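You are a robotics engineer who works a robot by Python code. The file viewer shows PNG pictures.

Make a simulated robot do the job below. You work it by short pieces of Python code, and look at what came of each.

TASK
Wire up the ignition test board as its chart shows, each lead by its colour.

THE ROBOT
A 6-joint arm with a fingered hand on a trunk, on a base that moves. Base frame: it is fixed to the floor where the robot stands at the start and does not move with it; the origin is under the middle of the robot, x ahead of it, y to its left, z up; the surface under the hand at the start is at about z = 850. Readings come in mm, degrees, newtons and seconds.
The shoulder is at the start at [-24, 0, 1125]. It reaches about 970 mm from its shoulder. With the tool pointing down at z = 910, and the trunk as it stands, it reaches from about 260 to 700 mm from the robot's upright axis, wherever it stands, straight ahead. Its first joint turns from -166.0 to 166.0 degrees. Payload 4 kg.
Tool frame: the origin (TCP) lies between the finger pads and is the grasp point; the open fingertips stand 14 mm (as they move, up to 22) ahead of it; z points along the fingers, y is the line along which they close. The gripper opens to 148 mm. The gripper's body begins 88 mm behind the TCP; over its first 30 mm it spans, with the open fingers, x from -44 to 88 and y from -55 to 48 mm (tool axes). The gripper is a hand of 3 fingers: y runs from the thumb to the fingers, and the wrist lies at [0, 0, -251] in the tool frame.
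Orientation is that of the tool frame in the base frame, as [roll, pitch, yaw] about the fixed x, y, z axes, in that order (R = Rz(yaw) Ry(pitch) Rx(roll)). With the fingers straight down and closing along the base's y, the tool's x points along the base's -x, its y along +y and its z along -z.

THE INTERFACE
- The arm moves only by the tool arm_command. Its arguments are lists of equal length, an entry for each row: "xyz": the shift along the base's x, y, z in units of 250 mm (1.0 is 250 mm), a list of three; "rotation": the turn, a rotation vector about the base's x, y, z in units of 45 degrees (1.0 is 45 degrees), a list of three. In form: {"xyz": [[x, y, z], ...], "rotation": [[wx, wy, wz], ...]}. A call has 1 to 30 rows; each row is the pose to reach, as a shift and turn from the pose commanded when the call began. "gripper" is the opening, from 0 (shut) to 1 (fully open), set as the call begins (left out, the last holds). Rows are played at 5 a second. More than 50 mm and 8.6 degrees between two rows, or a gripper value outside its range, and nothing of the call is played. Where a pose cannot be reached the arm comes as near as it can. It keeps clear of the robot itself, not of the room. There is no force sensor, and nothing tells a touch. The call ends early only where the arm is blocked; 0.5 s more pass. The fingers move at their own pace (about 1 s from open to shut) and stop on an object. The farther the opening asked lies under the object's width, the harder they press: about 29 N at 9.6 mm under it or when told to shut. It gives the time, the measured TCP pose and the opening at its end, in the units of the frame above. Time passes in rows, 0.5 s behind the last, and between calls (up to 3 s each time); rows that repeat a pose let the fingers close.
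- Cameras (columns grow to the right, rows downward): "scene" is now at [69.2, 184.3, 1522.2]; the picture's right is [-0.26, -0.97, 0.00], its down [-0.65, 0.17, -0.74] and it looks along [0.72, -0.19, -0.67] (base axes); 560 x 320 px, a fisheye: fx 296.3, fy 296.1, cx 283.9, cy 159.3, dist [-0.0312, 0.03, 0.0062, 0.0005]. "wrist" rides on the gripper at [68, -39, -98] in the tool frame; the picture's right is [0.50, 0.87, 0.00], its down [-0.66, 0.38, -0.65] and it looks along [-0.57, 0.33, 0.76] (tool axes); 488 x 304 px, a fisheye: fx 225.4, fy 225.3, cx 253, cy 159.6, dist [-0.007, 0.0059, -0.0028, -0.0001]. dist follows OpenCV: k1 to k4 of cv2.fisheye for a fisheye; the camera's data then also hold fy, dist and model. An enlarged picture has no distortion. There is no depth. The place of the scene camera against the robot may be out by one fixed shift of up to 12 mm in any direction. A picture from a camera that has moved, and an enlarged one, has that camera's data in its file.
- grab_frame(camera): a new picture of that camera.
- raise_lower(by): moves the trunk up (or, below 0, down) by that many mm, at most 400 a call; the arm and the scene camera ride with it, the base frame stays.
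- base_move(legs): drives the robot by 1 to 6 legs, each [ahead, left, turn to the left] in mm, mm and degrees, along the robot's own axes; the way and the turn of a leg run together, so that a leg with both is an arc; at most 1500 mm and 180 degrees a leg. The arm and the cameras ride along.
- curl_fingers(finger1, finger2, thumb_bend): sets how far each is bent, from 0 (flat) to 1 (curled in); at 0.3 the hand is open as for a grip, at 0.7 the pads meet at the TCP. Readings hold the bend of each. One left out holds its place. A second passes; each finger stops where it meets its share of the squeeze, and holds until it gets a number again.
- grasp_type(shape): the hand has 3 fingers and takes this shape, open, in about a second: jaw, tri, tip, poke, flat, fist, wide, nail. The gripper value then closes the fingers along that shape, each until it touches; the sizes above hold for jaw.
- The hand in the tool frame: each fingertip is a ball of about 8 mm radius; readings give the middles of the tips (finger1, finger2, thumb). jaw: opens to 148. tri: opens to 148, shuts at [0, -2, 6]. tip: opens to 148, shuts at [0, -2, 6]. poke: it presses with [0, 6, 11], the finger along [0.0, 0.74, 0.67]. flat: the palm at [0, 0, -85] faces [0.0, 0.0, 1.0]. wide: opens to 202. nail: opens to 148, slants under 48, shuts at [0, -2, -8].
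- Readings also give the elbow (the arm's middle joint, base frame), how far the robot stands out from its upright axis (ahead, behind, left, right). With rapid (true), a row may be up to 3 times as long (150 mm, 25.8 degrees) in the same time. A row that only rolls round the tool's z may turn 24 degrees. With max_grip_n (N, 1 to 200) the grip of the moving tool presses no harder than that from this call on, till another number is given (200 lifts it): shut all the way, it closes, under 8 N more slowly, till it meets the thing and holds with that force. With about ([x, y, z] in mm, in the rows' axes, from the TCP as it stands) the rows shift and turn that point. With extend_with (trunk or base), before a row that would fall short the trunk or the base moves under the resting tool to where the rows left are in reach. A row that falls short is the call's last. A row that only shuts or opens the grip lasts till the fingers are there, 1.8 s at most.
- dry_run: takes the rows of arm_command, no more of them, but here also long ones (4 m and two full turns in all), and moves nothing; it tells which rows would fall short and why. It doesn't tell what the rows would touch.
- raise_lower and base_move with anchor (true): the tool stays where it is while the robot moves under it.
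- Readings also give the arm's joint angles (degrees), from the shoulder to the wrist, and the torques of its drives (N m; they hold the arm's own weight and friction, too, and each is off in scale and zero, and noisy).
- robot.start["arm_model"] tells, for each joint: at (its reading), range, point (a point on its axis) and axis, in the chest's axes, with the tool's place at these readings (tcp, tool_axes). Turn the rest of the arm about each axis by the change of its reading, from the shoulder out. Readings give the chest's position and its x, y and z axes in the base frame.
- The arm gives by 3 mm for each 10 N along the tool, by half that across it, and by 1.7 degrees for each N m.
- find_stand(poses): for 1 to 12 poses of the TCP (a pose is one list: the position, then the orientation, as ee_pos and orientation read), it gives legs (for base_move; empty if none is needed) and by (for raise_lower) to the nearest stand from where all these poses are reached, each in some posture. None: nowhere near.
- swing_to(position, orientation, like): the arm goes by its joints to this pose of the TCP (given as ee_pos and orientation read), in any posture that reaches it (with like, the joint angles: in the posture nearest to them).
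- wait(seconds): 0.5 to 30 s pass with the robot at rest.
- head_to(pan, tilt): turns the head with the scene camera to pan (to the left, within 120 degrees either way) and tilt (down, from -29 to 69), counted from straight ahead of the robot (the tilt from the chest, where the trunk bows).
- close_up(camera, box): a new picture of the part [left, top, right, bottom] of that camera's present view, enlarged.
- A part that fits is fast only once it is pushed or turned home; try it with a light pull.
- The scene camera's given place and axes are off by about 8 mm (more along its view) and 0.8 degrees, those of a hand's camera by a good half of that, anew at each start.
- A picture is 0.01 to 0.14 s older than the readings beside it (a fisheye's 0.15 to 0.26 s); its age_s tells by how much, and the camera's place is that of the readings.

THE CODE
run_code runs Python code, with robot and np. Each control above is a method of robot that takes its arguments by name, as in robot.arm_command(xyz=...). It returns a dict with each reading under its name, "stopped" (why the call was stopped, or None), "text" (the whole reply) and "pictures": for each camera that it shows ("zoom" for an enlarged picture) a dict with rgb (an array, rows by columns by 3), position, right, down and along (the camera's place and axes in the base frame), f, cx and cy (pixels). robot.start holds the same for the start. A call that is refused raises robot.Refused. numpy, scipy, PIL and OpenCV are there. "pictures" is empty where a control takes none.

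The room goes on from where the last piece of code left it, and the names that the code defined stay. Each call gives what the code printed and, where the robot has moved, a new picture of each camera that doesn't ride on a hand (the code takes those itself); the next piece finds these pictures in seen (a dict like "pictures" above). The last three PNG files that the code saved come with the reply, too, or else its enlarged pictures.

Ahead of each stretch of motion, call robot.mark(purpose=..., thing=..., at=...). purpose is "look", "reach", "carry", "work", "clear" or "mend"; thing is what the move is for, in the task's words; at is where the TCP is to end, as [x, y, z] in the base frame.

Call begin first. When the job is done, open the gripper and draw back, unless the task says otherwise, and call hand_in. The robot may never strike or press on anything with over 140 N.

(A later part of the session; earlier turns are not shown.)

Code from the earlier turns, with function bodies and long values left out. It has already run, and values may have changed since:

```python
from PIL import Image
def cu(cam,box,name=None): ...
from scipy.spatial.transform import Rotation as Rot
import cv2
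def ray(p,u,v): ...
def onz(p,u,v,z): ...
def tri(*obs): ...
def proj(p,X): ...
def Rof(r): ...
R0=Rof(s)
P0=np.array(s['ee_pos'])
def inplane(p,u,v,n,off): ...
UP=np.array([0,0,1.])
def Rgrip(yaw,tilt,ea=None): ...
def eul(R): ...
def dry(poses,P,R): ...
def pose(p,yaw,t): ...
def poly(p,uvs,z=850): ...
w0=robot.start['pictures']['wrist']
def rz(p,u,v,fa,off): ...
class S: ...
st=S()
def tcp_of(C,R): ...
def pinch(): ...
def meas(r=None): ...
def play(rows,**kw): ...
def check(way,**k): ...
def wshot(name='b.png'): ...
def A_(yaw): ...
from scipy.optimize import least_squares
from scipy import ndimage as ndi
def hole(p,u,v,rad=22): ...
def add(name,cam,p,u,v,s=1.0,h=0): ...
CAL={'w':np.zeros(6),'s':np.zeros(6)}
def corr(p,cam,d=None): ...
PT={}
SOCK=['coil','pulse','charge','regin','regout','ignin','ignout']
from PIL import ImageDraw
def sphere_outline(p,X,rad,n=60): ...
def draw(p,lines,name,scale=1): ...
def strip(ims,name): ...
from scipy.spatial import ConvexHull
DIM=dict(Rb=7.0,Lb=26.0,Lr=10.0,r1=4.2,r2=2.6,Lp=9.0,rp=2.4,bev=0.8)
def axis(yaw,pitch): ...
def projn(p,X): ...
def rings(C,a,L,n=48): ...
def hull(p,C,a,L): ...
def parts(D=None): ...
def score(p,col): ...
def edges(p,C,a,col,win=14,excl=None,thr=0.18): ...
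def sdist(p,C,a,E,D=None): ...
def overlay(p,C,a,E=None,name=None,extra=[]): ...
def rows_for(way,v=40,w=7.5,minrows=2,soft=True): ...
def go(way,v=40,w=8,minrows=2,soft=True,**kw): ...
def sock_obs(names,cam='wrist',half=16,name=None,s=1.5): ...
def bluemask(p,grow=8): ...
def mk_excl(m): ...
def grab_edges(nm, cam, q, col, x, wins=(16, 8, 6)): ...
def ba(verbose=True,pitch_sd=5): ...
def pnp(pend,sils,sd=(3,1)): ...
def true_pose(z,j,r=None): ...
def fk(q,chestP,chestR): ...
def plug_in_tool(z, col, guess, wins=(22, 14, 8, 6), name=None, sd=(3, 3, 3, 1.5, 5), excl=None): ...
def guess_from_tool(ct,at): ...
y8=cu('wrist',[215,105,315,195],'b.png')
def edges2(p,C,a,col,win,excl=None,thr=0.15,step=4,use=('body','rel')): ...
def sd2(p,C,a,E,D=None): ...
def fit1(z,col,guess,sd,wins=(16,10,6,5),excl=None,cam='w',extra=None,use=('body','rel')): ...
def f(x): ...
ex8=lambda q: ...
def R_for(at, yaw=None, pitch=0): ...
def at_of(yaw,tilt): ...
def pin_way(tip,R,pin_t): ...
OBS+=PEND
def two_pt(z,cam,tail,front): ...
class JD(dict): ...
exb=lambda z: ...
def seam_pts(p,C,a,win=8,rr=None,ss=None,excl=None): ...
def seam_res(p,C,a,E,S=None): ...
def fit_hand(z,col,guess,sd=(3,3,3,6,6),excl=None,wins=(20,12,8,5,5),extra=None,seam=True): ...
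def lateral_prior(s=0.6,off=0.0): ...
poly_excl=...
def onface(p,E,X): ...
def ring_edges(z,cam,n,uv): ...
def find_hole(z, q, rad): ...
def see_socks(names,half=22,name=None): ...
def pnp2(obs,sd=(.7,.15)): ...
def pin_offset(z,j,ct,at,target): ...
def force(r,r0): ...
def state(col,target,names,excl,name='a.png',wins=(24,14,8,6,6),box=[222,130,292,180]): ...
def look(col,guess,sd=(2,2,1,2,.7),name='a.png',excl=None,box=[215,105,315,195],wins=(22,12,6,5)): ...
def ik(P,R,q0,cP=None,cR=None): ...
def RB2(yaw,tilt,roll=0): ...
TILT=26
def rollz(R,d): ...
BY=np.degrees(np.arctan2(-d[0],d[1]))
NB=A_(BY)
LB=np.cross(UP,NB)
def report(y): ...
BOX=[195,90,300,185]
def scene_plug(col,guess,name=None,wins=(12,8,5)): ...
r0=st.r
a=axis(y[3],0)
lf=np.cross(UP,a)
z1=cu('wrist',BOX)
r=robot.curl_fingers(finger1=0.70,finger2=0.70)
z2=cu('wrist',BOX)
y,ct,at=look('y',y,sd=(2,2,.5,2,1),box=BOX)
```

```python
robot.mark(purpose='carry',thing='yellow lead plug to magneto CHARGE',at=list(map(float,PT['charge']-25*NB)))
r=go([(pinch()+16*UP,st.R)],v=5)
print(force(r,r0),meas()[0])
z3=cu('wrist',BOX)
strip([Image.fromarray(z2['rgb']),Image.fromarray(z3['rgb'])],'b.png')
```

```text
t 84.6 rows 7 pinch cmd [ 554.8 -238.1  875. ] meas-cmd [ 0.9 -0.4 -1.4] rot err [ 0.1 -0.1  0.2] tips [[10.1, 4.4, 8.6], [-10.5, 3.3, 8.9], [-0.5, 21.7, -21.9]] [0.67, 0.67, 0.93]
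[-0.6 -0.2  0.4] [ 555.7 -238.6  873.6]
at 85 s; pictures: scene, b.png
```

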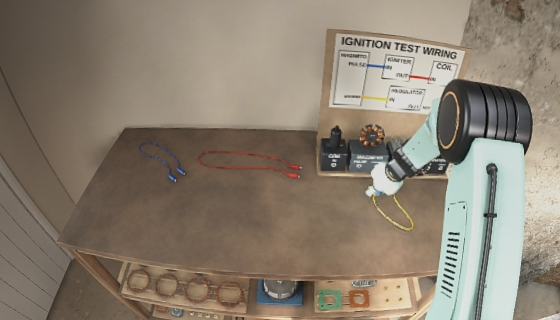

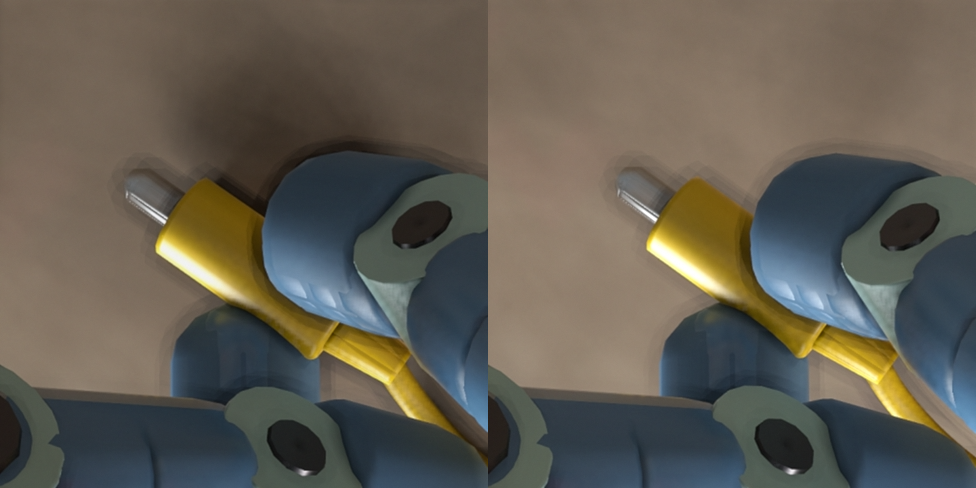

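```python
HB=[212,112,292,177]
zh_=cu('wrist',HB)
def finger_excl(z,grow=1.0,rad=9.5):
    # leave out what lies behind finger 1 or at finger 2's pad
    p=corr(z,'w'); R=Rof(st.r);P=np.array(st.r['ee_pos']); t=np.array(st.r['fingertips'])
    h1=np.vstack([sphere_outline(p,P+R@(t[0]+np.array(d)),rr) for d,rr in (([0,0,0],rad),([12,7,-20],11),([25,15,-45],12))])
    h1=h1[ConvexHull(h1).vertices]; h2=sphere_outline(p,P+R@t[1],8.5)
    return poly_excl(h1,h2),[h1,h2]
ex,pol=finger_excl(zh_)
g=guess_from_tool(np.array([-.3,-1.5,12]),np.array([-.07,-.88,.47])/np.linalg.norm([-.07,-.88,.47]))
y,E,sd,e=fit1(zh_,'y',g,(3,3,3,6,6),excl=ex,wins=(30,20,12,8,6,5)); print(sd,e); ct,at=report(y)
strip([Image.fromarray(zh_['rgb']),overlay(corr(zh_,'w'),y[:3],axis(*y[3:]),np.vstack(list(E.values())),extra=[(np.vstack([h,h[:1]]),'red') for h in pol])],'a.png')
zs=cu('scene',[355,175,395,215]); overlay(corr(zs,'s'),y[:3],axis(*y[3:]),name='b.png')
```

```text
[0.3 0.5 0.8 1.1 1.7] 0.34128873335374976
plug [ 567.11 -235.81  867.71   -2.24    1.05] tool [-3.66 -0.12 16.2 ] axis yaw/tilt in tool [-2.36 25.05] from tips (ahead,left,up) [ 6.89  3.18 -5.07]
at 85 s; pictures: a.png, b.png
```

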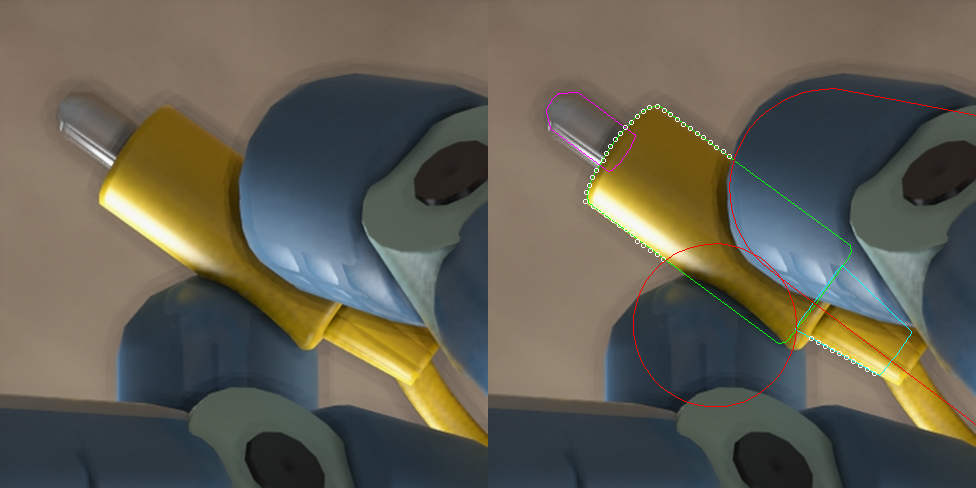

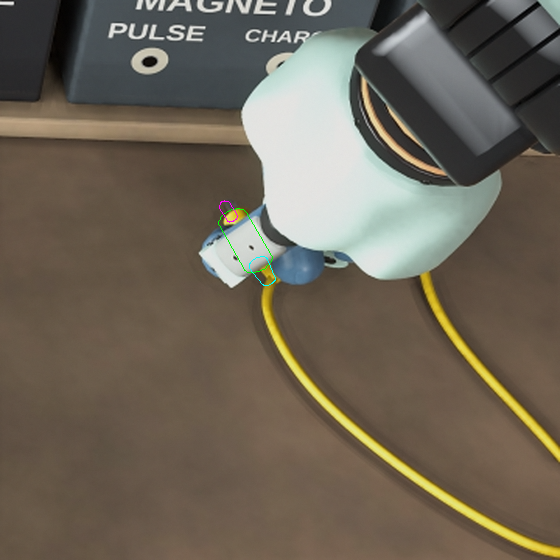

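```python
def fit2(z,col,guess,sd=(3,3,3,4,4),excl=None,wins=(26,16,10,6,5,5),extra=None,cam='w'):
    p=corr(z,cam); y=np.r_[guess[:5],0.]; x0=y.copy(); sd=np.r_[sd,0.15]
    Dm=lambda y:{**DIM,'Rb':DIM['Rb']+y[5],'r1':DIM['r1']+y[5]*.6,'r2':DIM['r2']+y[5]*.5}
    for win in wins:
        E=edges2(p,y[:3],axis(*y[3:5]),col,win,excl,step=3)
        s=least_squares(lambda y:np.r_[sd2(p,y[:3],axis(*y[3:5]),E,Dm(y))*.4,(y-x0)/sd,extra(y[:5]) if extra else []],y,loss='soft_l1',f_scale=1); y=s.x
    al=np.vstack(list(E.values()))
    return y[:5],al,np.sqrt(np.diag(np.linalg.inv(s.jac.T@s.jac))),round(np.median(np.abs(s.fun[:len(al)]))*2.5,2),round(y[5],2)
def finger_excl(z):
    p=corr(z,'w'); R=Rof(st.r);P=np.array(st.r['ee_pos']); t=np.array(st.r['fingertips'])
    h1=np.vstack([sphere_outline(p,P+R@(t[0]+np.array(d)),rr) for d,rr in (([0,0,0],9.5),([12,7,-20],9.5),([25,15,-45],10))])
    h1=h1[ConvexHull(h1).vertices]; h2=sphere_outline(p,P+R@t[1],6.5)
    return poly_excl(h1,h2),[h1,h2]
ex,pol=finger_excl(zh_)
g=guess_from_tool(np.array([-.5,-1.7,11]),at)
y,al,sd,e,dr=fit2(zh_,'y',g,excl=ex); print(sd,e,dr); ct,at=report(y)
strip([overlay(corr(zh_,'w'),y[:3],axis(*y[3:]),al,extra=[(np.vstack([h,h[:1]]),'red') for h in pol]),overlay(corr(zs,'s'),y[:3],axis(*y[3:])).crop((180,180,320,320)).resize((488,488),Image.LANCZOS)],'a.png')
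```

```text
[0.2 0.3 0.5 0.9 1.3 0.1] 0.28 -0.28
plug [ 565.18 -239.82  874.36   -2.33    2.59] tool [ 0.49 -1.61  9.52] axis yaw/tilt in tool [-2.27 23.51] from tips (ahead,left,up) [ 5.29 -0.9   1.47]
at 85 s; pictures: a.png
```

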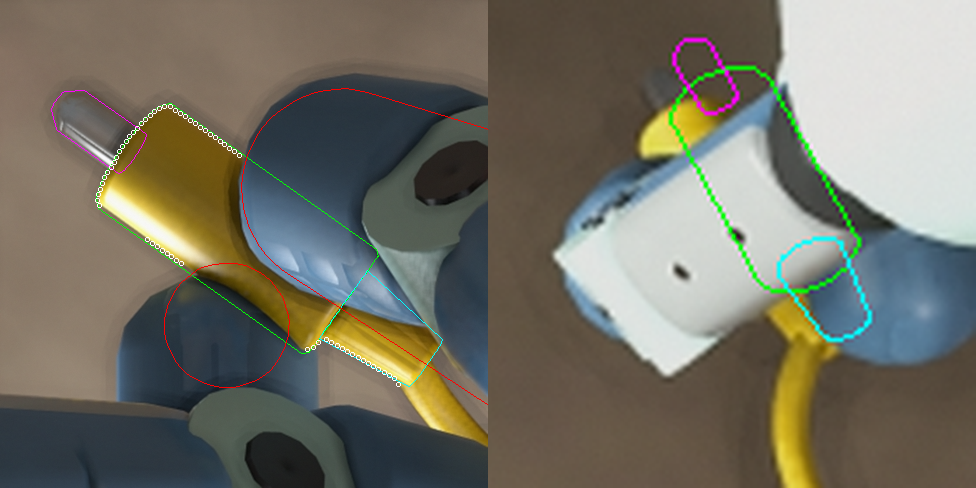

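```python
p=corr(zs,'s'); Rm=Rof(st.r);Pm=np.array(st.r['ee_pos'])
ex_=[(sphere_outline(p,Pm+Rm@np.array(t),8),c) for t,c in zip(st.r['fingertips'],('red','orange','white'))]
def crop_overlay(p,box,lines,S=6):
    im=Image.fromarray(p['rgb']).crop(box); im=im.resize((im.width*S,im.height*S),Image.BICUBIC); d=ImageDraw.Draw(im)
    for L,col in lines:
        L=(np.array(L)-box[:2]+.5)*S-.5
        if L.ndim==1: d.ellipse([L[0]-2,L[1]-2,L[0]+2,L[1]+2],outline=col)
        else: d.line([tuple(x) for x in L],fill=col,width=1)
    return im
def outl(p,y):
    L=[]
    for k,c in (('body','lime'),('rel','cyan'),('pin','magenta')):
        H,_=hull(p,y[:3],axis(*y[3:5]),parts()[k]); L.append((np.vstack([H,H[:1]]),c))
    return L
y1_=np.array([567.11,-235.81,867.71,-2.24,1.05])
strip([crop_overlay(p,(190,185,330,305),ex_+outl(p,y)+[(proj(p,PT['pulse']),'red')],5),crop_overlay(p,(190,185,330,305),ex_+outl(p,y1_),5)],'a.png')
print(proj(p,PT['pulse']),hole(zs,150,61,14))
obs,ims=see_socks(['coil','pulse','charge','regin']); 
if obs: j=pnp2(obs,sd=(1.5,.2)); Pt,Rt_=true_pose(zh_,j); print(Pt-Pm); strip(ims,'b.png')
w=wshot('c.png')
```

```text
[149.3  61.8] (np.float64(149.28462533076737), np.float64(61.250413459225406))
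seen [('pulse', 16), ('charge', 30)]
pose error [ 0.18 -0.2   3.09 -0.16 -0.08 -0.11] rms 0.44
[ 0.2  1.9 -2.5]
at 85 s; pictures: a.png, b.png, c.png
```

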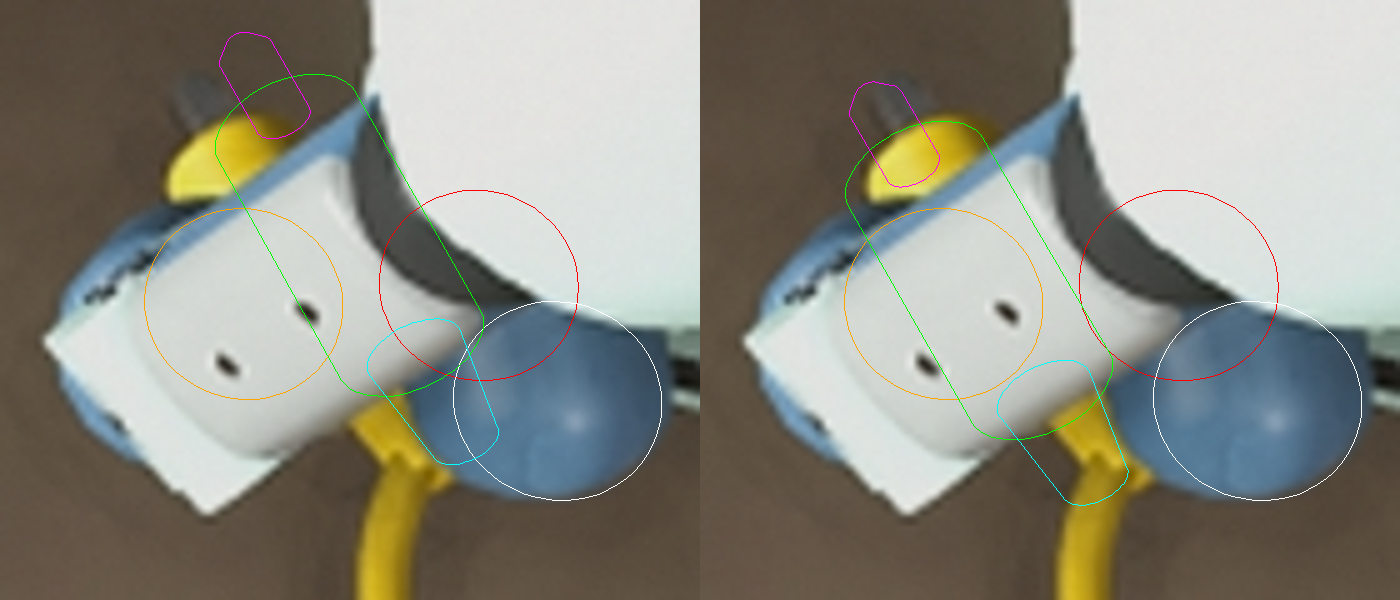

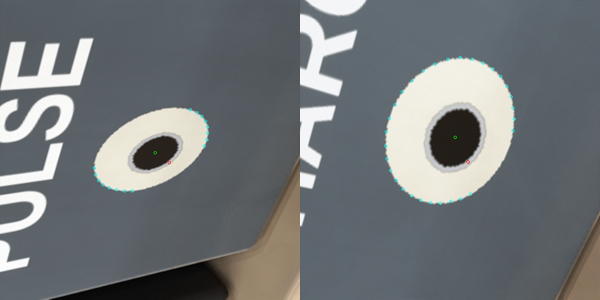

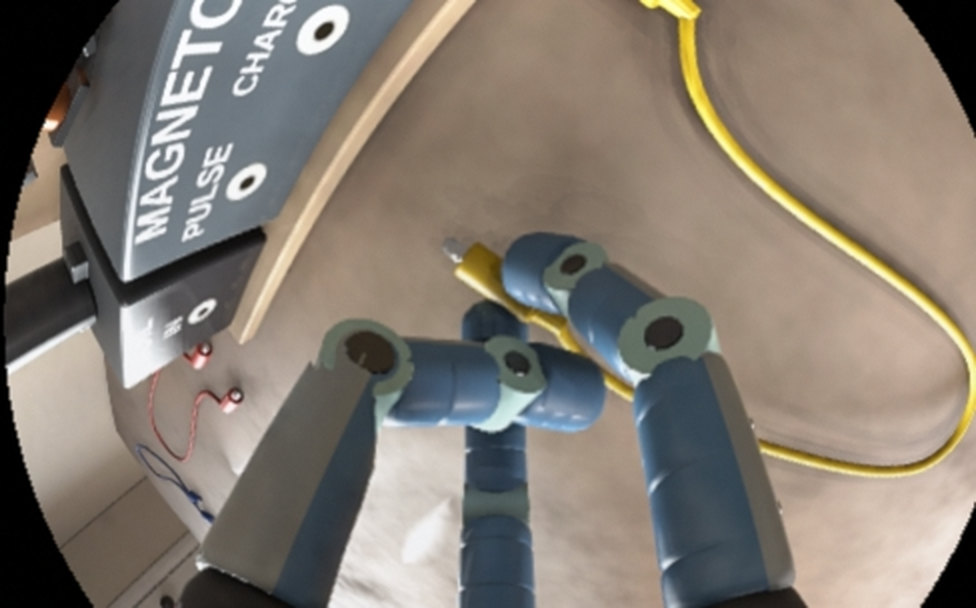

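```python
def R_for(at,yaw=None,pitch=0,roll=0):
    a=axis(BY if yaw is None else yaw,pitch); l=np.cross(UP,a); l/=np.linalg.norm(l)
    lt=np.array([-1.,0,0]); lt=lt-at*(at@lt); lt/=np.linalg.norm(lt)
    return Rot.from_rotvec(a*roll,degrees=True).as_matrix()@np.c_[a,l,np.cross(a,l)]@np.c_[at,lt,np.cross(at,lt)].T
y,al,sd,e,dr=fit2(zh_,'y',y,excl=ex,wins=(6,5,5),extra=lateral_prior(.15,0)); print(sd,e,dr); ct,at=report(y)
pin_t=ct+22*at; Rt=R_for(at); print(pin_t)
way=[pin_way(PT['charge']-45*NB+8*LB,R_for(at,BY+3),pin_t),pin_way(PT['charge']-12*NB,Rt,pin_t)]; check(way)
print(ik(tcp_of(*way[-1]),Rt,st.r['joint angles']))
r=go(way,v=18,w=6)
print(r['joint angles'],r['joint torques'])
w=wshot('a.png'); zh_=cu('wrist',[180,85,295,180],'b.png'); zs=cu('scene',[362,150,402,190],'c.png')
```

```text
[0.1 0.2 0.3 0.9 1.3 0. ] 0.26 -0.21
plug [ 565.59 -238.98  872.98   -2.41    2.5 ] tool [-0.38 -1.31 10.91] axis yaw/tilt in tool [-2.19 23.61] from tips (ahead,left,up) [ 5.6  -0.03  0.09]
[ -1.2 -21.5  19.7]
every row is in reach
(array([ 24.6,  41.5,   0. ,  85.4,  12.7,  23. , 164.9]), 0.0)
t 86.4 rows 7 pinch cmd [ 595.  -272.4  895.3] meas-cmd [ 1.7 -0.5  1.6] rot err [-0.4  0.1  0.2] tips [[10.1, 4.4, 8.6], [-11.0, 3.8, 8.7], [-0.5, 21.7, -21.9]] [0.67, 0.67, 0.91]
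[24.6, 41.5, 0.0, 85.2, 11.9, 23.2, 165.4] [1.46, -23.44, -0.31, -6.42, 0.14, -0.52, -0.03]
at 86 s; pictures: scene, a.png, b.png, c.png
```

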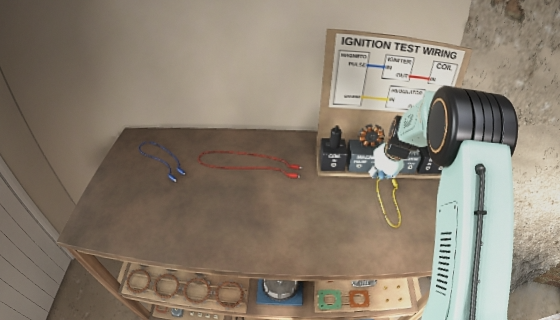

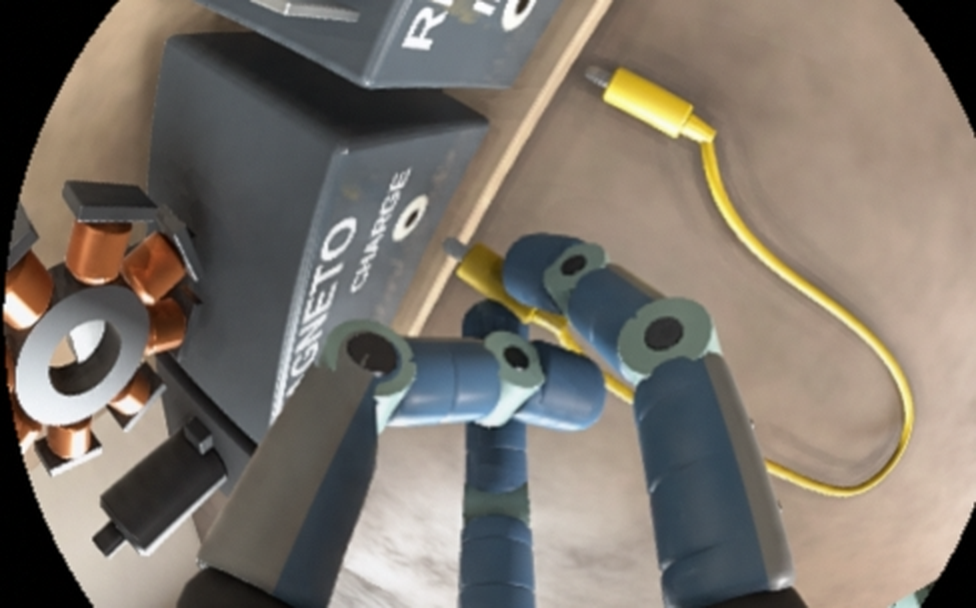

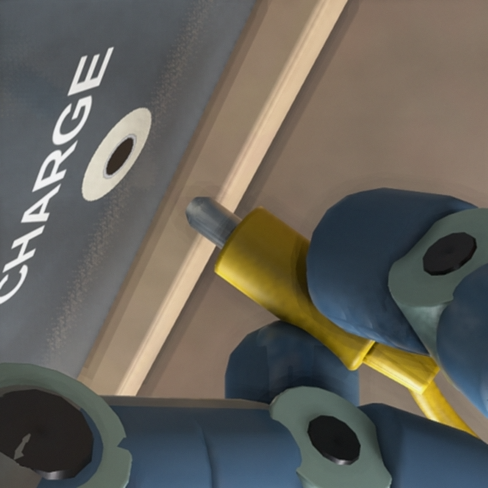

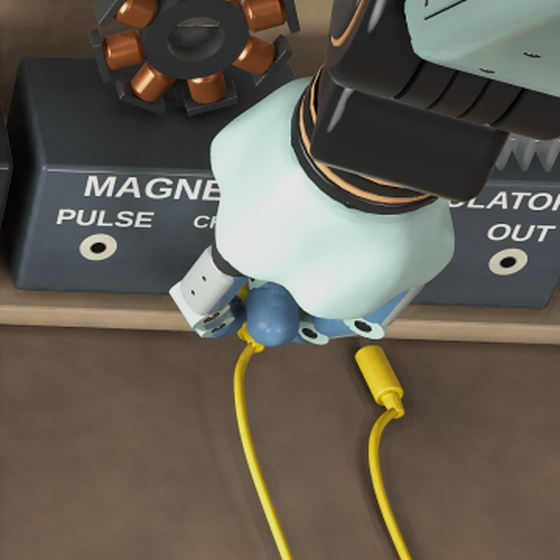

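```python
def ring_contour(z,q,rad=90):
    g=cv2.GaussianBlur(z['rgb'].astype(np.float32).mean(2),(0,0),1.0); best=None
    yy,xx=np.mgrid[:g.shape[0],:g.shape[1]]; near=np.hypot(xx-q[0],yy-q[1])<rad+40
    hi=np.percentile(g[near],98); bg=np.percentile(g[near],35); thr=(hi+bg)/2
    m=g>thr; f=ndi.binary_fill_holes(m); lab,n=ndi.label(f&~m)
    for i in range(1,n+1):
        s=lab==i
        if s.sum()<60 or g[s].min()>0.8*bg+5: continue
        cy,cx=ndi.center_of_mass(s); dd=np.hypot(cx-q[0],cy-q[1])
        if dd<rad and (best is None or dd<best[0]): best=(dd,cx,cy,s)
    if best is None: return None
    _,cx,cy,s=best; lf_,_=ndi.label(f); reg=lf_==lf_[int(cy),int(cx)]
    white=np.median(g[ndi.binary_erosion(reg&m,iterations=3)]); out_=np.median(g[ndi.binary_dilation(reg,iterations=7)&~ndi.binary_dilation(reg,iterations=3)]); lev=(white+out_)/2
    dark=g[s].min(); wgt=np.clip((dark+.45*(white-dark)-g)/(.25*(white-dark)),0,1)*ndi.binary_dilation(s); cy,cx=ndi.center_of_mass(wgt)
    c=max(cv2.findContours(reg.astype(np.uint8),cv2.RETR_EXTERNAL,cv2.CHAIN_APPROX_NONE)[0],key=len)[:,0,:].astype(float); N=len(c); E=[]; t=np.arange(-4,4.01,.2)
    for i in np.linspace(0,N,48,endpoint=False).astype(int):
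        if c[i].min()<6 or c[i].max()>g.shape[0]-7: continue
        e=c[(i+4)%N]-c[i-4]; nn=np.array([e[1],-e[0]])/np.linalg.norm(e)
        if nn@(c[i]-(cx,cy))<0: nn=-nn
        v=ndi.map_coordinates(g,[c[i,1]+t*nn[1],c[i,0]+t*nn[0]],order=1); k=np.where((v[:-1]>=lev)&(v[1:]<lev))[0]
        if len(k): k=k[0]; E.append(c[i]+nn*(t[k]+.2*(v[k]-lev)/(v[k]-v[k+1])))
    return (cx,cy),np.array(E)
def see_socks(names,half=22,name=None):
    full=robot.grab_frame(camera='wrist')['pictures']['wrist']; out=[]; ims=[]
    for n in names:
        u,v=proj(corr(full,'w'),PT[n])
        if not(2<u<486 and 2<v<302): continue
        z=cu('wrist',[max(0,int(u-half)),max(0,int(v-half)),min(488,int(u+half)),min(304,int(v+half))]); q=proj(corr(z,'w'),PT[n])
        try: rc=ring_contour(z,q)
        except Exception as e: rc=None
        if rc is None: continue
        h,E=rc; out.append((n,z,h,E)); ims.append(draw(z,[(q,'red'),(np.array(h),'lime')]+[(e,'cyan') for e in E],None).resize((400,400)))
    print('seen',[(o[0],len(o[3])) for o in out])
    return out,ims
for o in OBS:
    if o[0] in SOCK and o[1]=='w' and o[2]['f']>800 and o[2]['position'][2]<1000:
        try:
            h,E=ring_contour(o[2],o[3:5]); Q=onface(corr(o[2],'w'),E,PT[o[0]]+.38*NB); c=least_squares(lambda c:np.linalg.norm(Q-c[:2],axis=1)-c[2],[0,0,9],loss='soft_l1',f_scale=.05)
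            with np.printoptions(precision=2): print(o[0],o[2]['position'],len(E),c.x,np.array(h)-o[3:5])
        except Exception as e: print(o[0],e)
obs,ims=see_socks(['charge','regin','pulse']); j=pnp2(obs,sd=(1.5,.15))
zh_=cu('wrist',HB); ex,pol=finger_excl(zh_)
y,al,sd,e,dr=fit2(zh_,'y',guess_from_tool(ct,at),excl=ex,wins=(12,8,5,5),extra=lateral_prior(.15,0)); print(sd,e,dr); ct2,at2=report(y)
pin_offset(zh_,j,ct,at,'charge'); pin_offset(zh_,j,ct2,at2,'charge')
Pt,Rt_=true_pose(zh_,j); print(Pt-np.array(st.r['ee_pos'])); aw=Rt_@at2; yt=np.r_[Pt+Rt_@ct2,np.degrees(np.arctan2(aw[1],aw[0])),np.degrees(np.arcsin(aw[2]))]
p=corr(zs,'s'); print(proj(p,PT['pulse']),hole(zs,98,247,14),proj(p,PT['regout']),hole(zs,507,262,14))
strip(ims+[overlay(corr(zh_,'w'),y[:3],axis(*y[3:]),al)],'a.png'); crop_overlay(p,(190,240,320,370),outl(p,yt),5).save('b.png')
```

```text
regin [ 516.4 -176.9  954.7] 48 [-0.31  0.82  8.13] [-0.01 -0.  ]
regout [ 516.4 -176.9  954.7] 48 [-0.4   0.82  8.08] [0.   0.01]
ignin [ 516.4 -176.9  954.7] 48 [-0.43  0.9   8.16] [-0.01  0.  ]
ignout [ 516.4 -176.9  954.7] 48 [-0.51  0.93  8.16] [-0.01 -0.01]
pulse [ 515.7 -248.5  984. ] 48 [0.59 0.16 8.1 ] [-0.03  0.01]
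charge [ 515.7 -248.5  984. ] 48 [0.56 0.31 8.11] [-0.01 -0.  ]
regin [ 515.7 -248.5  984. ] 21 [-5.2   7.07 15.8 ] [-0.   -0.01]
regout [ 559.4 -408.2  988.1] 48 [-0.07 -0.78  8.07] [-0.01  0.02]
regin [ 559.4 -408.2  988.1] 48 [-0.71  0.11  8.02] [0.   0.01]
seen [('charge', 48), ('regin', 40)]
pose error [-0.58 -0.18  0.72 -0.02 -0.09  0.01] rms 0.27
[2.7 1.1 0.7 2.4 3.8 0.1] 1.25 -0.0
plug [ 606.22 -275.78  895.25  -19.19   -1.23] tool [-0.44 -1.12 11.45] axis yaw/tilt in tool [ 0.08 24.83] from tips (ahead,left,up) [ 5.91 -0.   -0.35]
pin tip from socket (in,left,up) [-9.46  0.76  1.23] axis (left,up) deg [0.17 0.02]
pin tip from socket (in,left,up) [-9.43 -0.06  0.2 ] axis (left,up) deg [-2.11 -1.19]
[ 0.9  0.4 -0.4]
[ 98.2 248. ] (np.float64(97.77692671462555), np.float64(247.4592373391419)) [508.7 262.7] (np.float64(507.60468559746255), np.float64(261.861897388873))
at 86 s; pictures: a.png, b.png
```

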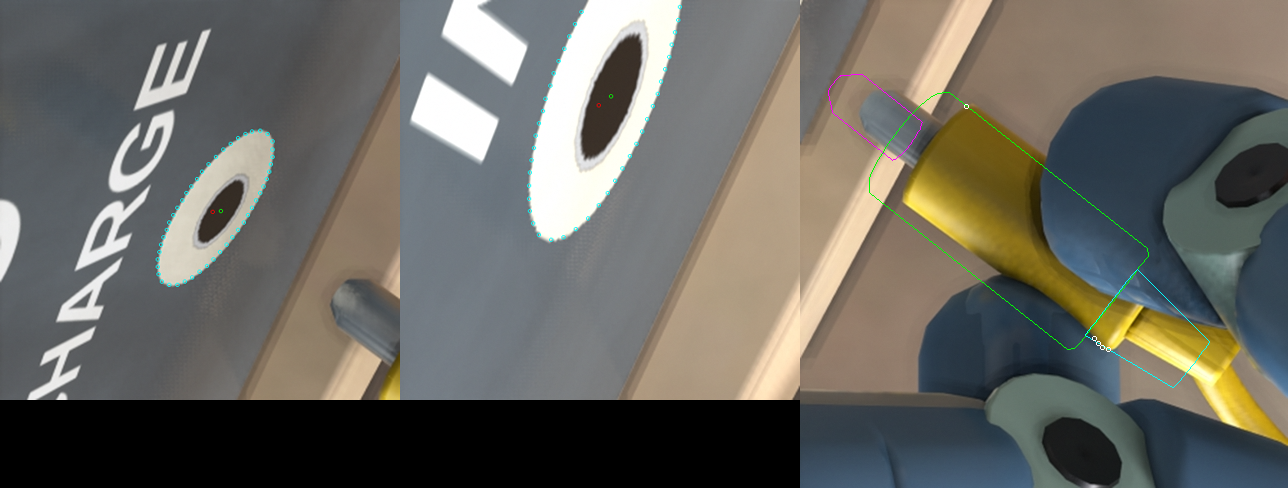

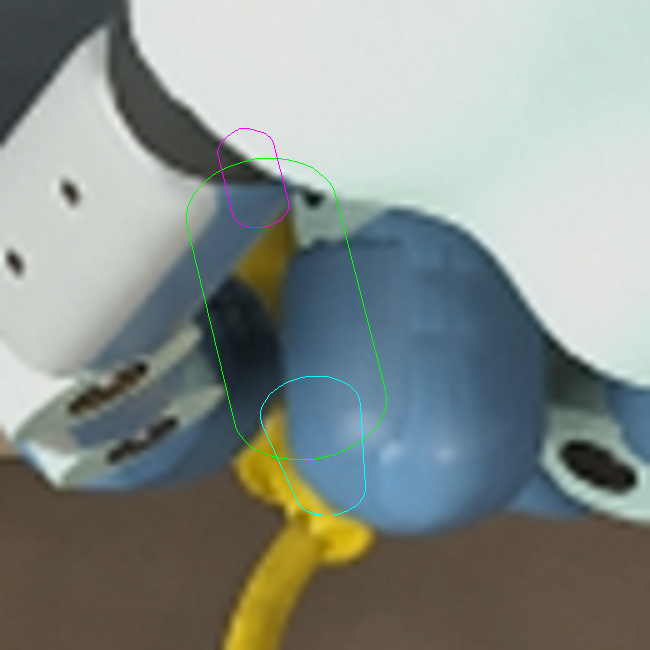

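```python
def camM(p):
    U,_,Vt=np.linalg.svd(np.c_[p['right'],p['down'],p['along']]); return U@Vt
CM=R0.T@camM(w0); CP=R0.T@(np.array(w0['position'])-P0); print(CP,CM.T)
def tool_of(p):
    R=camM(p)@CM.T; return np.array(p['position'])-R@CP,R
for nm,p in (('w',w),('zh_',zh_),('z3',z3),('z2',z2),('y8',y8)):
    P_,R_=tool_of(p); print(nm,P_,eul(R_))
print(st.r['ee_pos'],st.r['orientation'],st.P,eul(st.R)); print(ct,at)
g=guess_from_tool(ct,at); print(g,projn(corr(zh_,'w'),[g[:3]]),zh_['f'],zh_['cx'],zh_['cy'])
```

```text
[ 67.5 -38.7 -98.1] [[ 0.5  0.9 -0. ]
 [-0.7  0.4 -0.7]
 [-0.6  0.3  0.8]]
w [ 598.7 -274.5  904.1] [-156.3   -0.4 -109.1]
zh_ [ 598.7 -274.5  904.1] [-156.3   -0.4 -109.1]
z3 [ 559.9 -240.1  884.2] [-153.9    0.1  -94.5]
z2 [ 559.  -239.6  869.4] [-153.9    0.   -94.6]
y8 [ 491.7 -279.1  902.2] [159.9  -0.   32. ]
[600.8, -274.3, 905.3] [-156.4, -0.4, -109.1] [ 599.  -273.8  903.7] [-156.4    0.  -109.3]
[-0.4 -1.3 10.9] [-0.  -0.9  0.4]
[ 606.2 -275.8  895.8  -16.9   -0. ] [[207.1 223.2]] 1339.4 250.0 336.9
at 86 s; pictures: none, as the robot has not moved
```

```python
def sync(z): st.tp,st.tr=tool_of(z); return z
def guess_from_tool(ct,at):
    a=st.tr@at; return np.r_[st.tp+st.tr@ct,np.degrees(np.arctan2(a[1],a[0])),np.degrees(np.arcsin(a[2]))]
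def report(y):
    R,P=st.tr,st.tp; ct=R.T@(y[:3]-P); at=R.T@axis(*y[3:5]); mid=np.array(st.r['fingertips'])[:2].mean(0); d=R@(ct-mid); a=axis(*y[3:5]); l=np.cross(UP,a); l/=np.linalg.norm(l)
    st.rel=np.array([d@a,d@l,d@np.cross(a,l)])
    with np.printoptions(precision=2): print('plug',y,'tool',ct,'axis yaw/tilt in tool',np.degrees([np.arcsin(at[0]),np.arctan2(at[2],abs(at[1]))]),'from tips (ahead,left,up)',st.rel)
    return ct,at
def lateral_prior(s=0.6,off=0.0):
    R,P=st.tr,st.tp; t=np.array(st.r['fingertips'])[:2]; m=P+R@t.mean(0); e=R@(t[0]-t[1]); e/=np.linalg.norm(e)
    def f(y):
        a=axis(*y[3:5]); d=y[:3]-m; d=d-a*(d@a); return [(d@e-off)/s]
    return f
def finger_excl(z):
    p=corr(z,'w'); P,R=tool_of(z); t=np.array(st.r['fingertips'])
    h1=np.vstack([sphere_outline(p,P+R@(t[0]+np.array(d)),rr) for d,rr in (([0,0,0],9.5),([12,7,-20],9.5),([25,15,-45],10))])
    h1=h1[ConvexHull(h1).vertices]; h2=sphere_outline(p,P+R@t[1],6.5)
    return poly_excl(h1,h2),[h1,h2]
def true_pose(z,j):
    P,R=tool_of(z); a=corr(z,'w'); b=corr(z,'w',CAL['w']+j); dR=camM(b)@camM(a).T
    return b['position']+dR@(P-a['position']),dR@R
sync(zh_); ex,pol=finger_excl(zh_)
for extra in (None,lateral_prior(.15,0)):
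    y,al,sd,e,dr=fit2(zh_,'y',guess_from_tool(np.array([0,-.5,11.]),at),excl=ex,wins=(30,20,12,8,5,5),extra=extra); print(sd,e,dr); ct2,at2=report(y); pin_offset(zh_,j,ct2,at2,'charge')
Pt,Rt_=true_pose(zh_,j); aw=Rt_@at2; yt=np.r_[Pt+Rt_@ct2,np.degrees(np.arctan2(aw[1],aw[0])),np.degrees(np.arcsin(aw[2]))]
p=corr(zs,'s')
strip([overlay(corr(zh_,'w'),y[:3],axis(*y[3:]),al,extra=[(np.vstack([h,h[:1]]),'red') for h in pol]),crop_overlay(p,(190,250,310,370),outl(p,yt),5)],'a.png')
```

```text
[0.3 0.4 0.8 1.2 1.6 0.2] 0.36 -0.07
plug [ 602.09 -276.76  896.23  -14.8    -2.5 ] tool [ 1.   -0.45  8.81] axis yaw/tilt in tool [-4.33 26.21] from tips (ahead,left,up) [ 4.03 -1.75  1.87]
pin tip from socket (in,left,up) [-13.11  -0.52   0.68] axis (left,up) deg [ 2.28 -2.45]
[0.1 0.1 0.3 0.8 1.2 0. ] 0.26 -0.29
plug [ 603.27 -275.46  893.7   -16.72   -0.84] tool [-0.64 -0.06 11.39] axis yaw/tilt in tool [-2.4  24.56] from tips (ahead,left,up) [ 4.93 -0.02 -0.76]
pin tip from socket (in,left,up) [-12.33   0.34  -1.21] axis (left,up) deg [ 0.36 -0.8 ]
at 86 s; pictures: a.png
```

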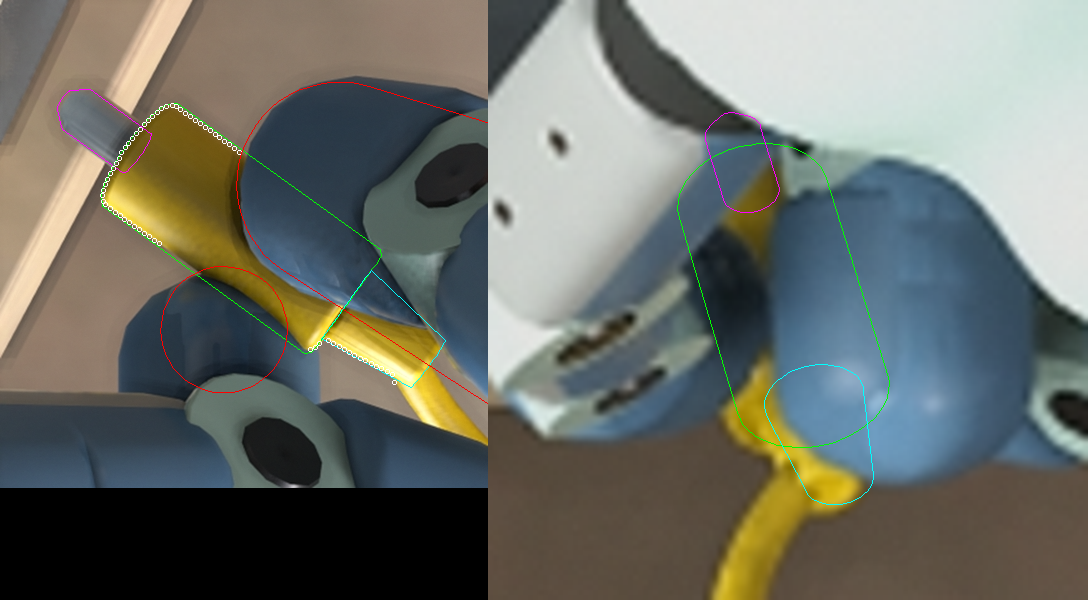

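```python
ct,at=ct2,at2
def measure(col,target,names,name='a.png',off=-0.3,scene=True,wins=(20,12,8,5,5)):
    z=sync(cu('wrist',HB)); ex,pol=finger_excl(z)
    obs,ims=see_socks(names); j=pnp2(obs,sd=(1.0,.15)) if obs else np.zeros(6)
    y,al,sd,e,dr=fit2(z,col,guess_from_tool(ct,at),excl=ex,wins=wins,extra=lateral_prior(.15,off)); print('fit',e,len(al),dr); c2,a2=report(y)
    o,ang=pin_offset(z,j,c2,a2,target)
    Pt,Rt_=true_pose(z,j); aw=Rt_@a2; yt=np.r_[Pt+Rt_@c2,np.degrees(np.arctan2(aw[1],aw[0])),np.degrees(np.arcsin(aw[2]))]
    zz=cu('wrist',[188,88,262,160]); pj=corr(zz,'w',CAL['w']+j)
    L=[overlay(corr(z,'w'),y[:3],axis(*y[3:]),al),draw(zz,[(projn(pj,[yt[:3]+22*aw,PT[target]+((yt[:3]-PT[target])-NB*((yt[:3]-PT[target])@NB))+((aw/(aw@NB))-NB)*(-(yt[:3]-PT[target])@NB)]),'magenta'),(proj(pj,PT[target]),'lime')],None)]
    if scene:
        sc=robot.grab_frame(camera='scene')['pictures']['scene']; u,v=proj(corr(sc,'s'),yt[:3]); zs=cu('scene',[int(u-20),int(v-20),int(u+20),int(v+20)]); p=corr(zs,'s'); u,v=proj(p,yt[:3]).astype(int)
        L.append(crop_overlay(p,(u-60,v-60,u+60,v+60),outl(p,yt)+[(proj(p,PT[target]),'red')],4))
    strip(L,name); st.j=j
    return o,ang,c2,a2
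r=go([(pinch()+10.3*NB-0.6*LB+1.6*UP,st.R)],v=4); print(r['joint torques'])
o,ang,ct,at=measure('y','charge',['charge','regin','pulse'])
```

```text
t 87.8 rows 6 pinch cmd [ 604.7 -276.   896.9] meas-cmd [ 1.8 -0.1 -2.2] rot err [-0.4  0.   0.1] tips [[10.1, 4.4, 8.6], [-11.0, 3.8, 8.7], [-0.5, 21.7, -21.9]] [0.67, 0.67, 0.91]
[1.85, -23.3, -0.25, -6.66, 0.17, -0.49, -0.07]
seen [('regin', 45)]
pose error [ 0.57  0.25  1.45 -0.   -0.04  0.02] rms 0.23
fit 0.35 126 -0.27
plug [ 614.6  -278.6   894.12  -16.22   -2.03] tool [-0.99  0.12 11.96] axis yaw/tilt in tool [-2.85 25.65] from tips (ahead,left,up) [ 5.04  0.28 -1.26]
pin tip from socket (in,left,up) [-1.82  0.94 -2.12] axis (left,up) deg [ 0.87 -2.01]
at 88 s; pictures: scene, a.png
```

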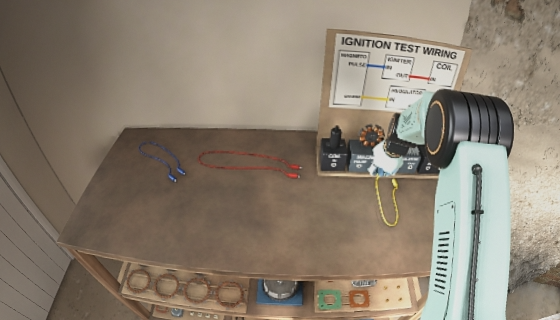

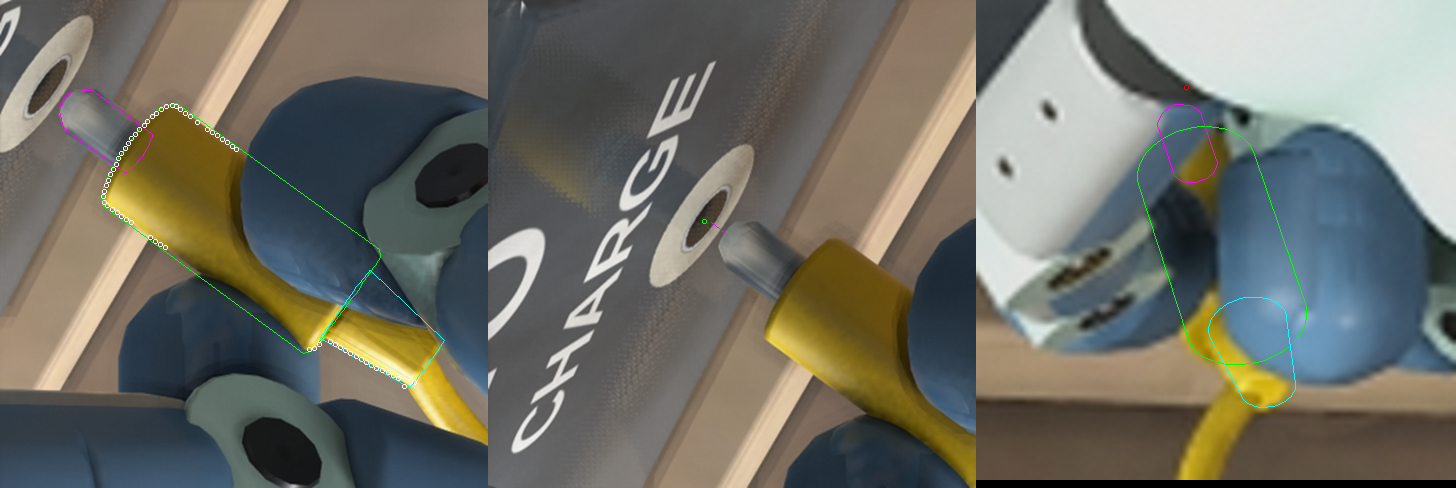

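```python
def ring2(z,n,shift=None):
    # model-guided: slide the ring's outline over the picture, then take its edges
    p=corr(z,'w'); g=cv2.GaussianBlur(z['rgb'].astype(np.float32).mean(2),(0,0),1.0); X=PT[n]+.38*NB
    an=np.linspace(0,2*np.pi,60,endpoint=False); cir=lambda r,X=X: projn(p,X+r*(np.outer(np.cos(an),LB)+np.outer(np.sin(an),UP)))
    K=np.zeros_like(g); pts_w=np.vstack([cir(5.0),cir(6.0),cir(7.0)]); pts_d=np.vstack([cir(1.0,PT[n]),cir(2.0,PT[n]),cir(9.5)])
    best=None
    for dx in range(-60,61,3):
        for dy in range(-60,61,3):
            s=ndi.map_coordinates(g,[pts_w[:,1]+dy,pts_w[:,0]+dx],order=0,mode='nearest').mean()-ndi.map_coordinates(g,[pts_d[:,1]+dy,pts_d[:,0]+dx],order=0,mode='nearest').mean()
            if best is None or s>best[0]: best=(s,dx,dy)
    if best[0]<25: return None
    sh=np.array(best[1:],float); out=[]
    for r_,sgn,X_ in ((8.09,1,X),(3.05,-1,PT[n])):
        c=cir(r_,X_)+sh; E=[]; t=np.arange(-8,8.01,.2)
        for i in range(60):
            if c[i].min()<9 or c[i].max()>g.shape[0]-10: continue
            e=c[(i+1)%60]-c[i-1]; nn=np.array([e[1],-e[0]])/np.linalg.norm(e)
            if nn@(c[i]-c.mean(0))<0: nn=-nn
            v=ndi.map_coordinates(g,[c[i,1]+t*nn[1],c[i,0]+t*nn[0]],order=1); dd=sgn*(v[:-14]-v[14:]); k=np.argmax(dd)
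            if dd[k]>22 and 0<k<len(dd)-1: E.append(c[i]+nn*t[k+7])
        out.append(np.array(E).reshape(-1,2))
    if len(out[1])<25: return None
    H=out[1]; c0=projn(p,[PT[n]])[0]; base=cir(3.05,PT[n]); eq=ConvexHull(base).equations
    s=least_squares(lambda x:((H-x[:2])@eq[:,:2].T+eq[:,2]).max(1)-x[2],np.r_[sh,0],loss='cauchy',f_scale=.7)
    h=c0+s.x[:2]; E=out[0]
    if len(E):
        eq=ConvexHull(cir(8.09)).equations; dd=((E-s.x[:2])@eq[:,:2].T+eq[:,2]).max(1); E=E[np.abs(dd-np.median(dd))<2.2]
    return tuple(h),E
def see_socks(names,half=22,name=None):
    full=robot.grab_frame(camera='wrist')['pictures']['wrist']; out=[]; ims=[]
    for n in names:
        u,v=proj(corr(full,'w'),PT[n])
        if not(2<u<486 and 2<v<302): continue
        z=cu('wrist',[max(0,int(u-half)),max(0,int(v-half)),min(488,int(u+half)),min(304,int(v+half))]); q=proj(corr(z,'w'),PT[n])
        rc=ring2(z,n)
        if rc is None: continue
        h,E=rc; out.append((n,z,h,E)); ims.append(draw(z,[(q,'red'),(np.array(h),'lime')]+[(e,'cyan') for e in E],None).resize((400,400)))
    print('seen',[(o[0],len(o[3])) for o in out]); st.ims=ims
    return out,ims
o,ang,ct,at=measure('y','charge',['charge','regin','regout','pulse'])
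strip(st.ims,'b.png')
```

```text
seen [('charge', 51), ('regin', 44)]
pose error [ 0.74  0.54  0.98  0.01 -0.13 -0.01] rms 0.35
fit 0.38 129 -0.27
plug [ 614.6  -278.59  894.11  -16.15   -2.06] tool [-0.99  0.12 11.97] axis yaw/tilt in tool [-2.91 25.68] from tips (ahead,left,up) [ 5.04  0.28 -1.27]
pin tip from socket (in,left,up) [-1.95  0.92 -1.58] axis (left,up) deg [ 0.92 -1.96]
at 88 s; pictures: a.png, b.png
```

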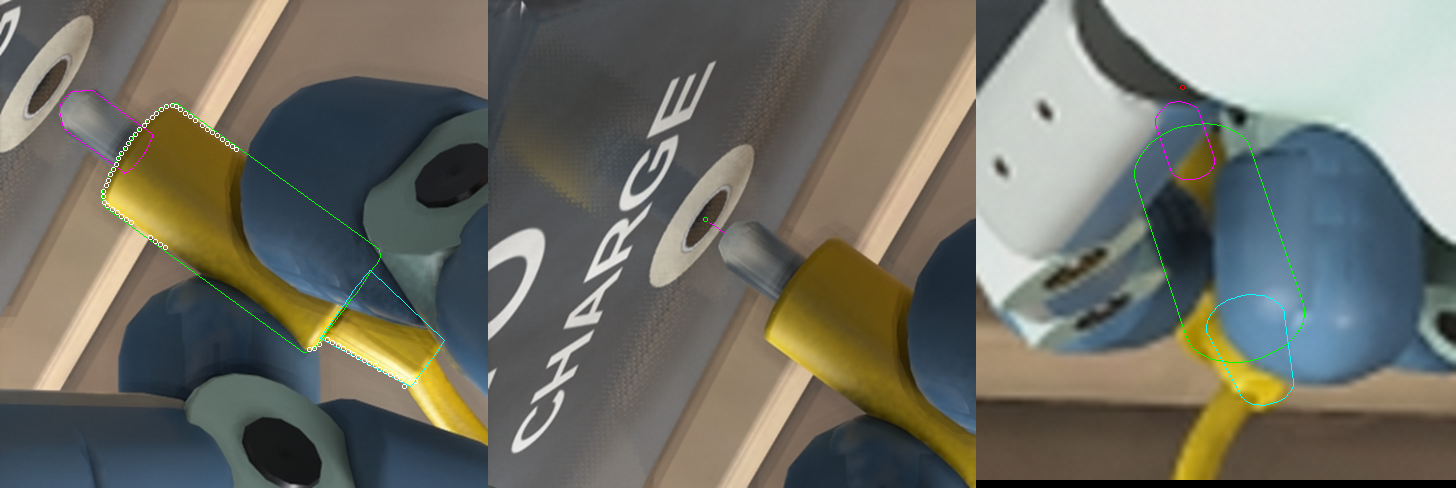

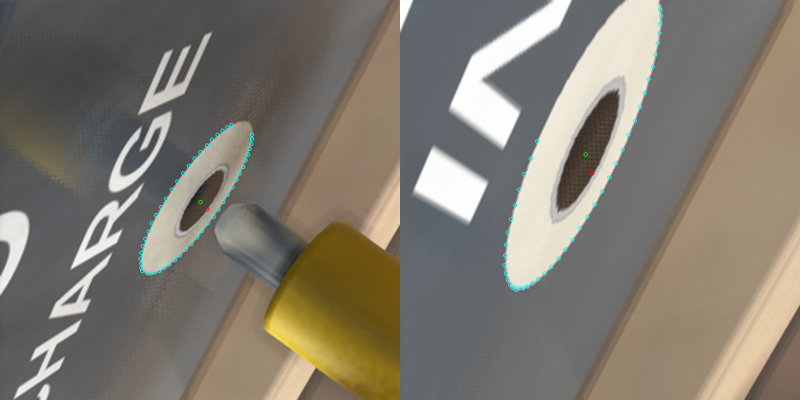

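```python
robot.mark(purpose='work',thing='yellow lead plug into magneto CHARGE',at=list(map(float,st.P+11*NB)))
r=go([(pinch()+1.5*NB-0.7*LB+1.5*UP,st.R)],v=2,soft=False,minrows=3); r0=r
o,ang,ct,at=measure('y','charge',['charge','regin'])
```

```text
t 88.8 rows 3 pinch cmd [ 605.9 -277.1  898.4] meas-cmd [ 0.1 -1.8  0.4] rot err [ 0.1 -0.   0.2] tips [[10.1, 4.4, 8.6], [-11.0, 3.8, 8.7], [-0.5, 21.7, -21.9]] [0.67, 0.67, 0.93]
seen [('charge', 52), ('regin', 27)]
pose error [ 0.53  0.83  3.33  0.01 -0.02 -0.  ] rms 0.24
fit 0.3 129 -0.27
plug [ 615.57 -280.72  897.04  -16.3    -1.96] tool [-0.99  0.14 11.97] axis yaw/tilt in tool [-2.83 25.66] from tips (ahead,left,up) [ 5.03  0.3  -1.27]
pin tip from socket (in,left,up) [-0.54  0.64 -0.46] axis (left,up) deg [ 0.81 -1.94]
at 89 s; pictures: scene, a.png
```

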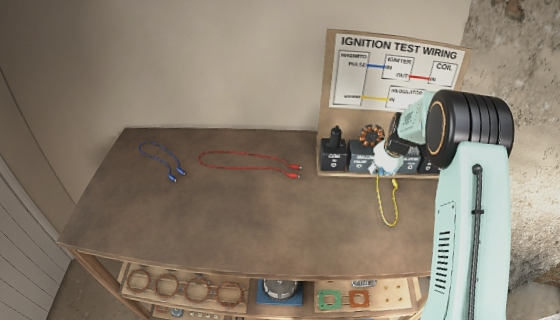

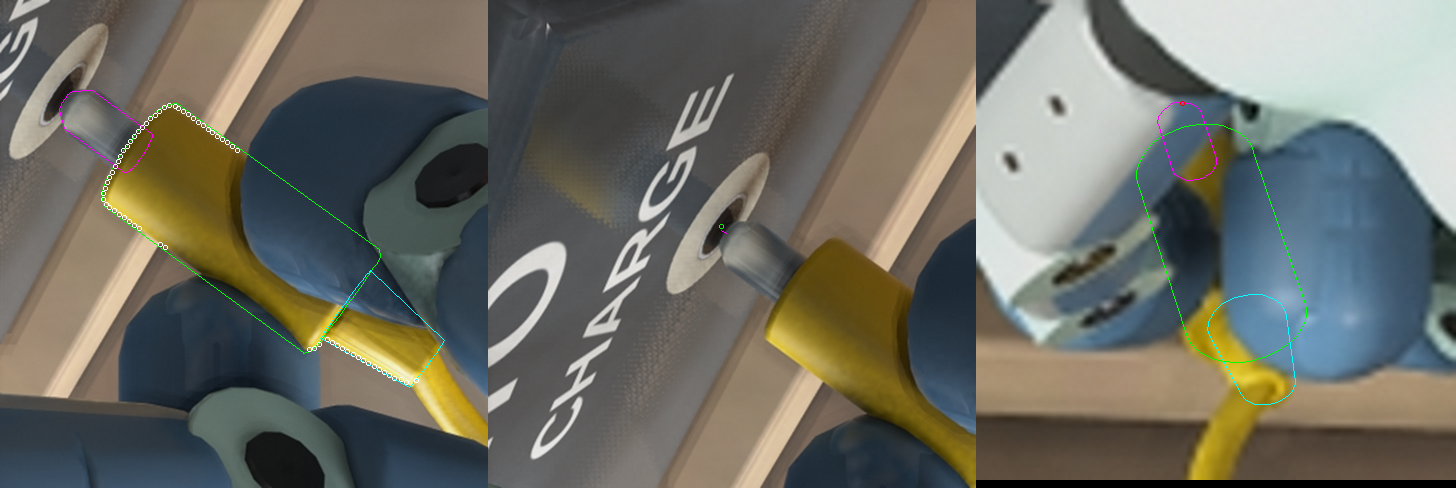

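```python
r=go([(pinch()+4.0*NB-0.3*LB+0.2*UP,st.R)],v=2,soft=False); print('force',force(r,r0))
o,ang,c2,a2=measure('y','charge',['charge','regin'])
```

```text
t 90.4 rows 6 pinch cmd [ 609.6 -278.6  898.6] meas-cmd [ 0.1 -0.7  0.3] rot err [ 0.1 -0.   0.1] tips [[8.3, 3.8, 5.9], [-6.8, 4.4, 5.6], [-0.4, 21.8, -22.5]] [0.7, 0.7, 0.94]
force [-1.3 -0.4  1. ]
seen [('charge', 49), ('regin', 50)]
pose error [ 0.14  1.35  0.48 -0.03 -0.11 -0.01] rms 0.28
Traceback (most recent call last):
  File "code90", line 6, in measure
    y,al,sd,e,dr=fit2(z,col,guess_from_tool(ct,at),excl=ex,wins=wins,extra=lateral_prior(.15,off)); print('fit',e,len(al),dr); c2,a2=report(y)
                 ~~~~^^^^^^^^^^^^^^^^^^^^^^^^^^^^^^^^^^^^^^^^^^^^^^^^^^^^^^^^^^^^^^^^^^^^^^^^^^^^^
  File "code84", line 7, in fit2
    s=least_squares(lambda y:np.r_[sd2(p,y[:3],axis(*y[3:5]),E,Dm(y))*.4,(y-x0)/sd,extra(y[:5]) if extra else []],y,loss='soft_l1',f_scale=1); y=s.x
  File "code84", line 7, in <lambda>
    s=least_squares(lambda y:np.r_[sd2(p,y[:3],axis(*y[3:5]),E,Dm(y))*.4,(y-x0)/sd,extra(y[:5]) if extra else []],y,loss='soft_l1',f_scale=1); y=s.x
                                   ~~~^^^^^^^^^^^^^^^^^^^^^^^^^^^^^^^
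  File "code41", line 23, in sd2
    return np.concatenate(o)
           ~~~~~~~~~~~~~~^^^
ValueError: need at least one array to concatenate
at 90 s; pictures: scene, 351_zoom.png, 353_zoom.png, 354_zoom.png
```

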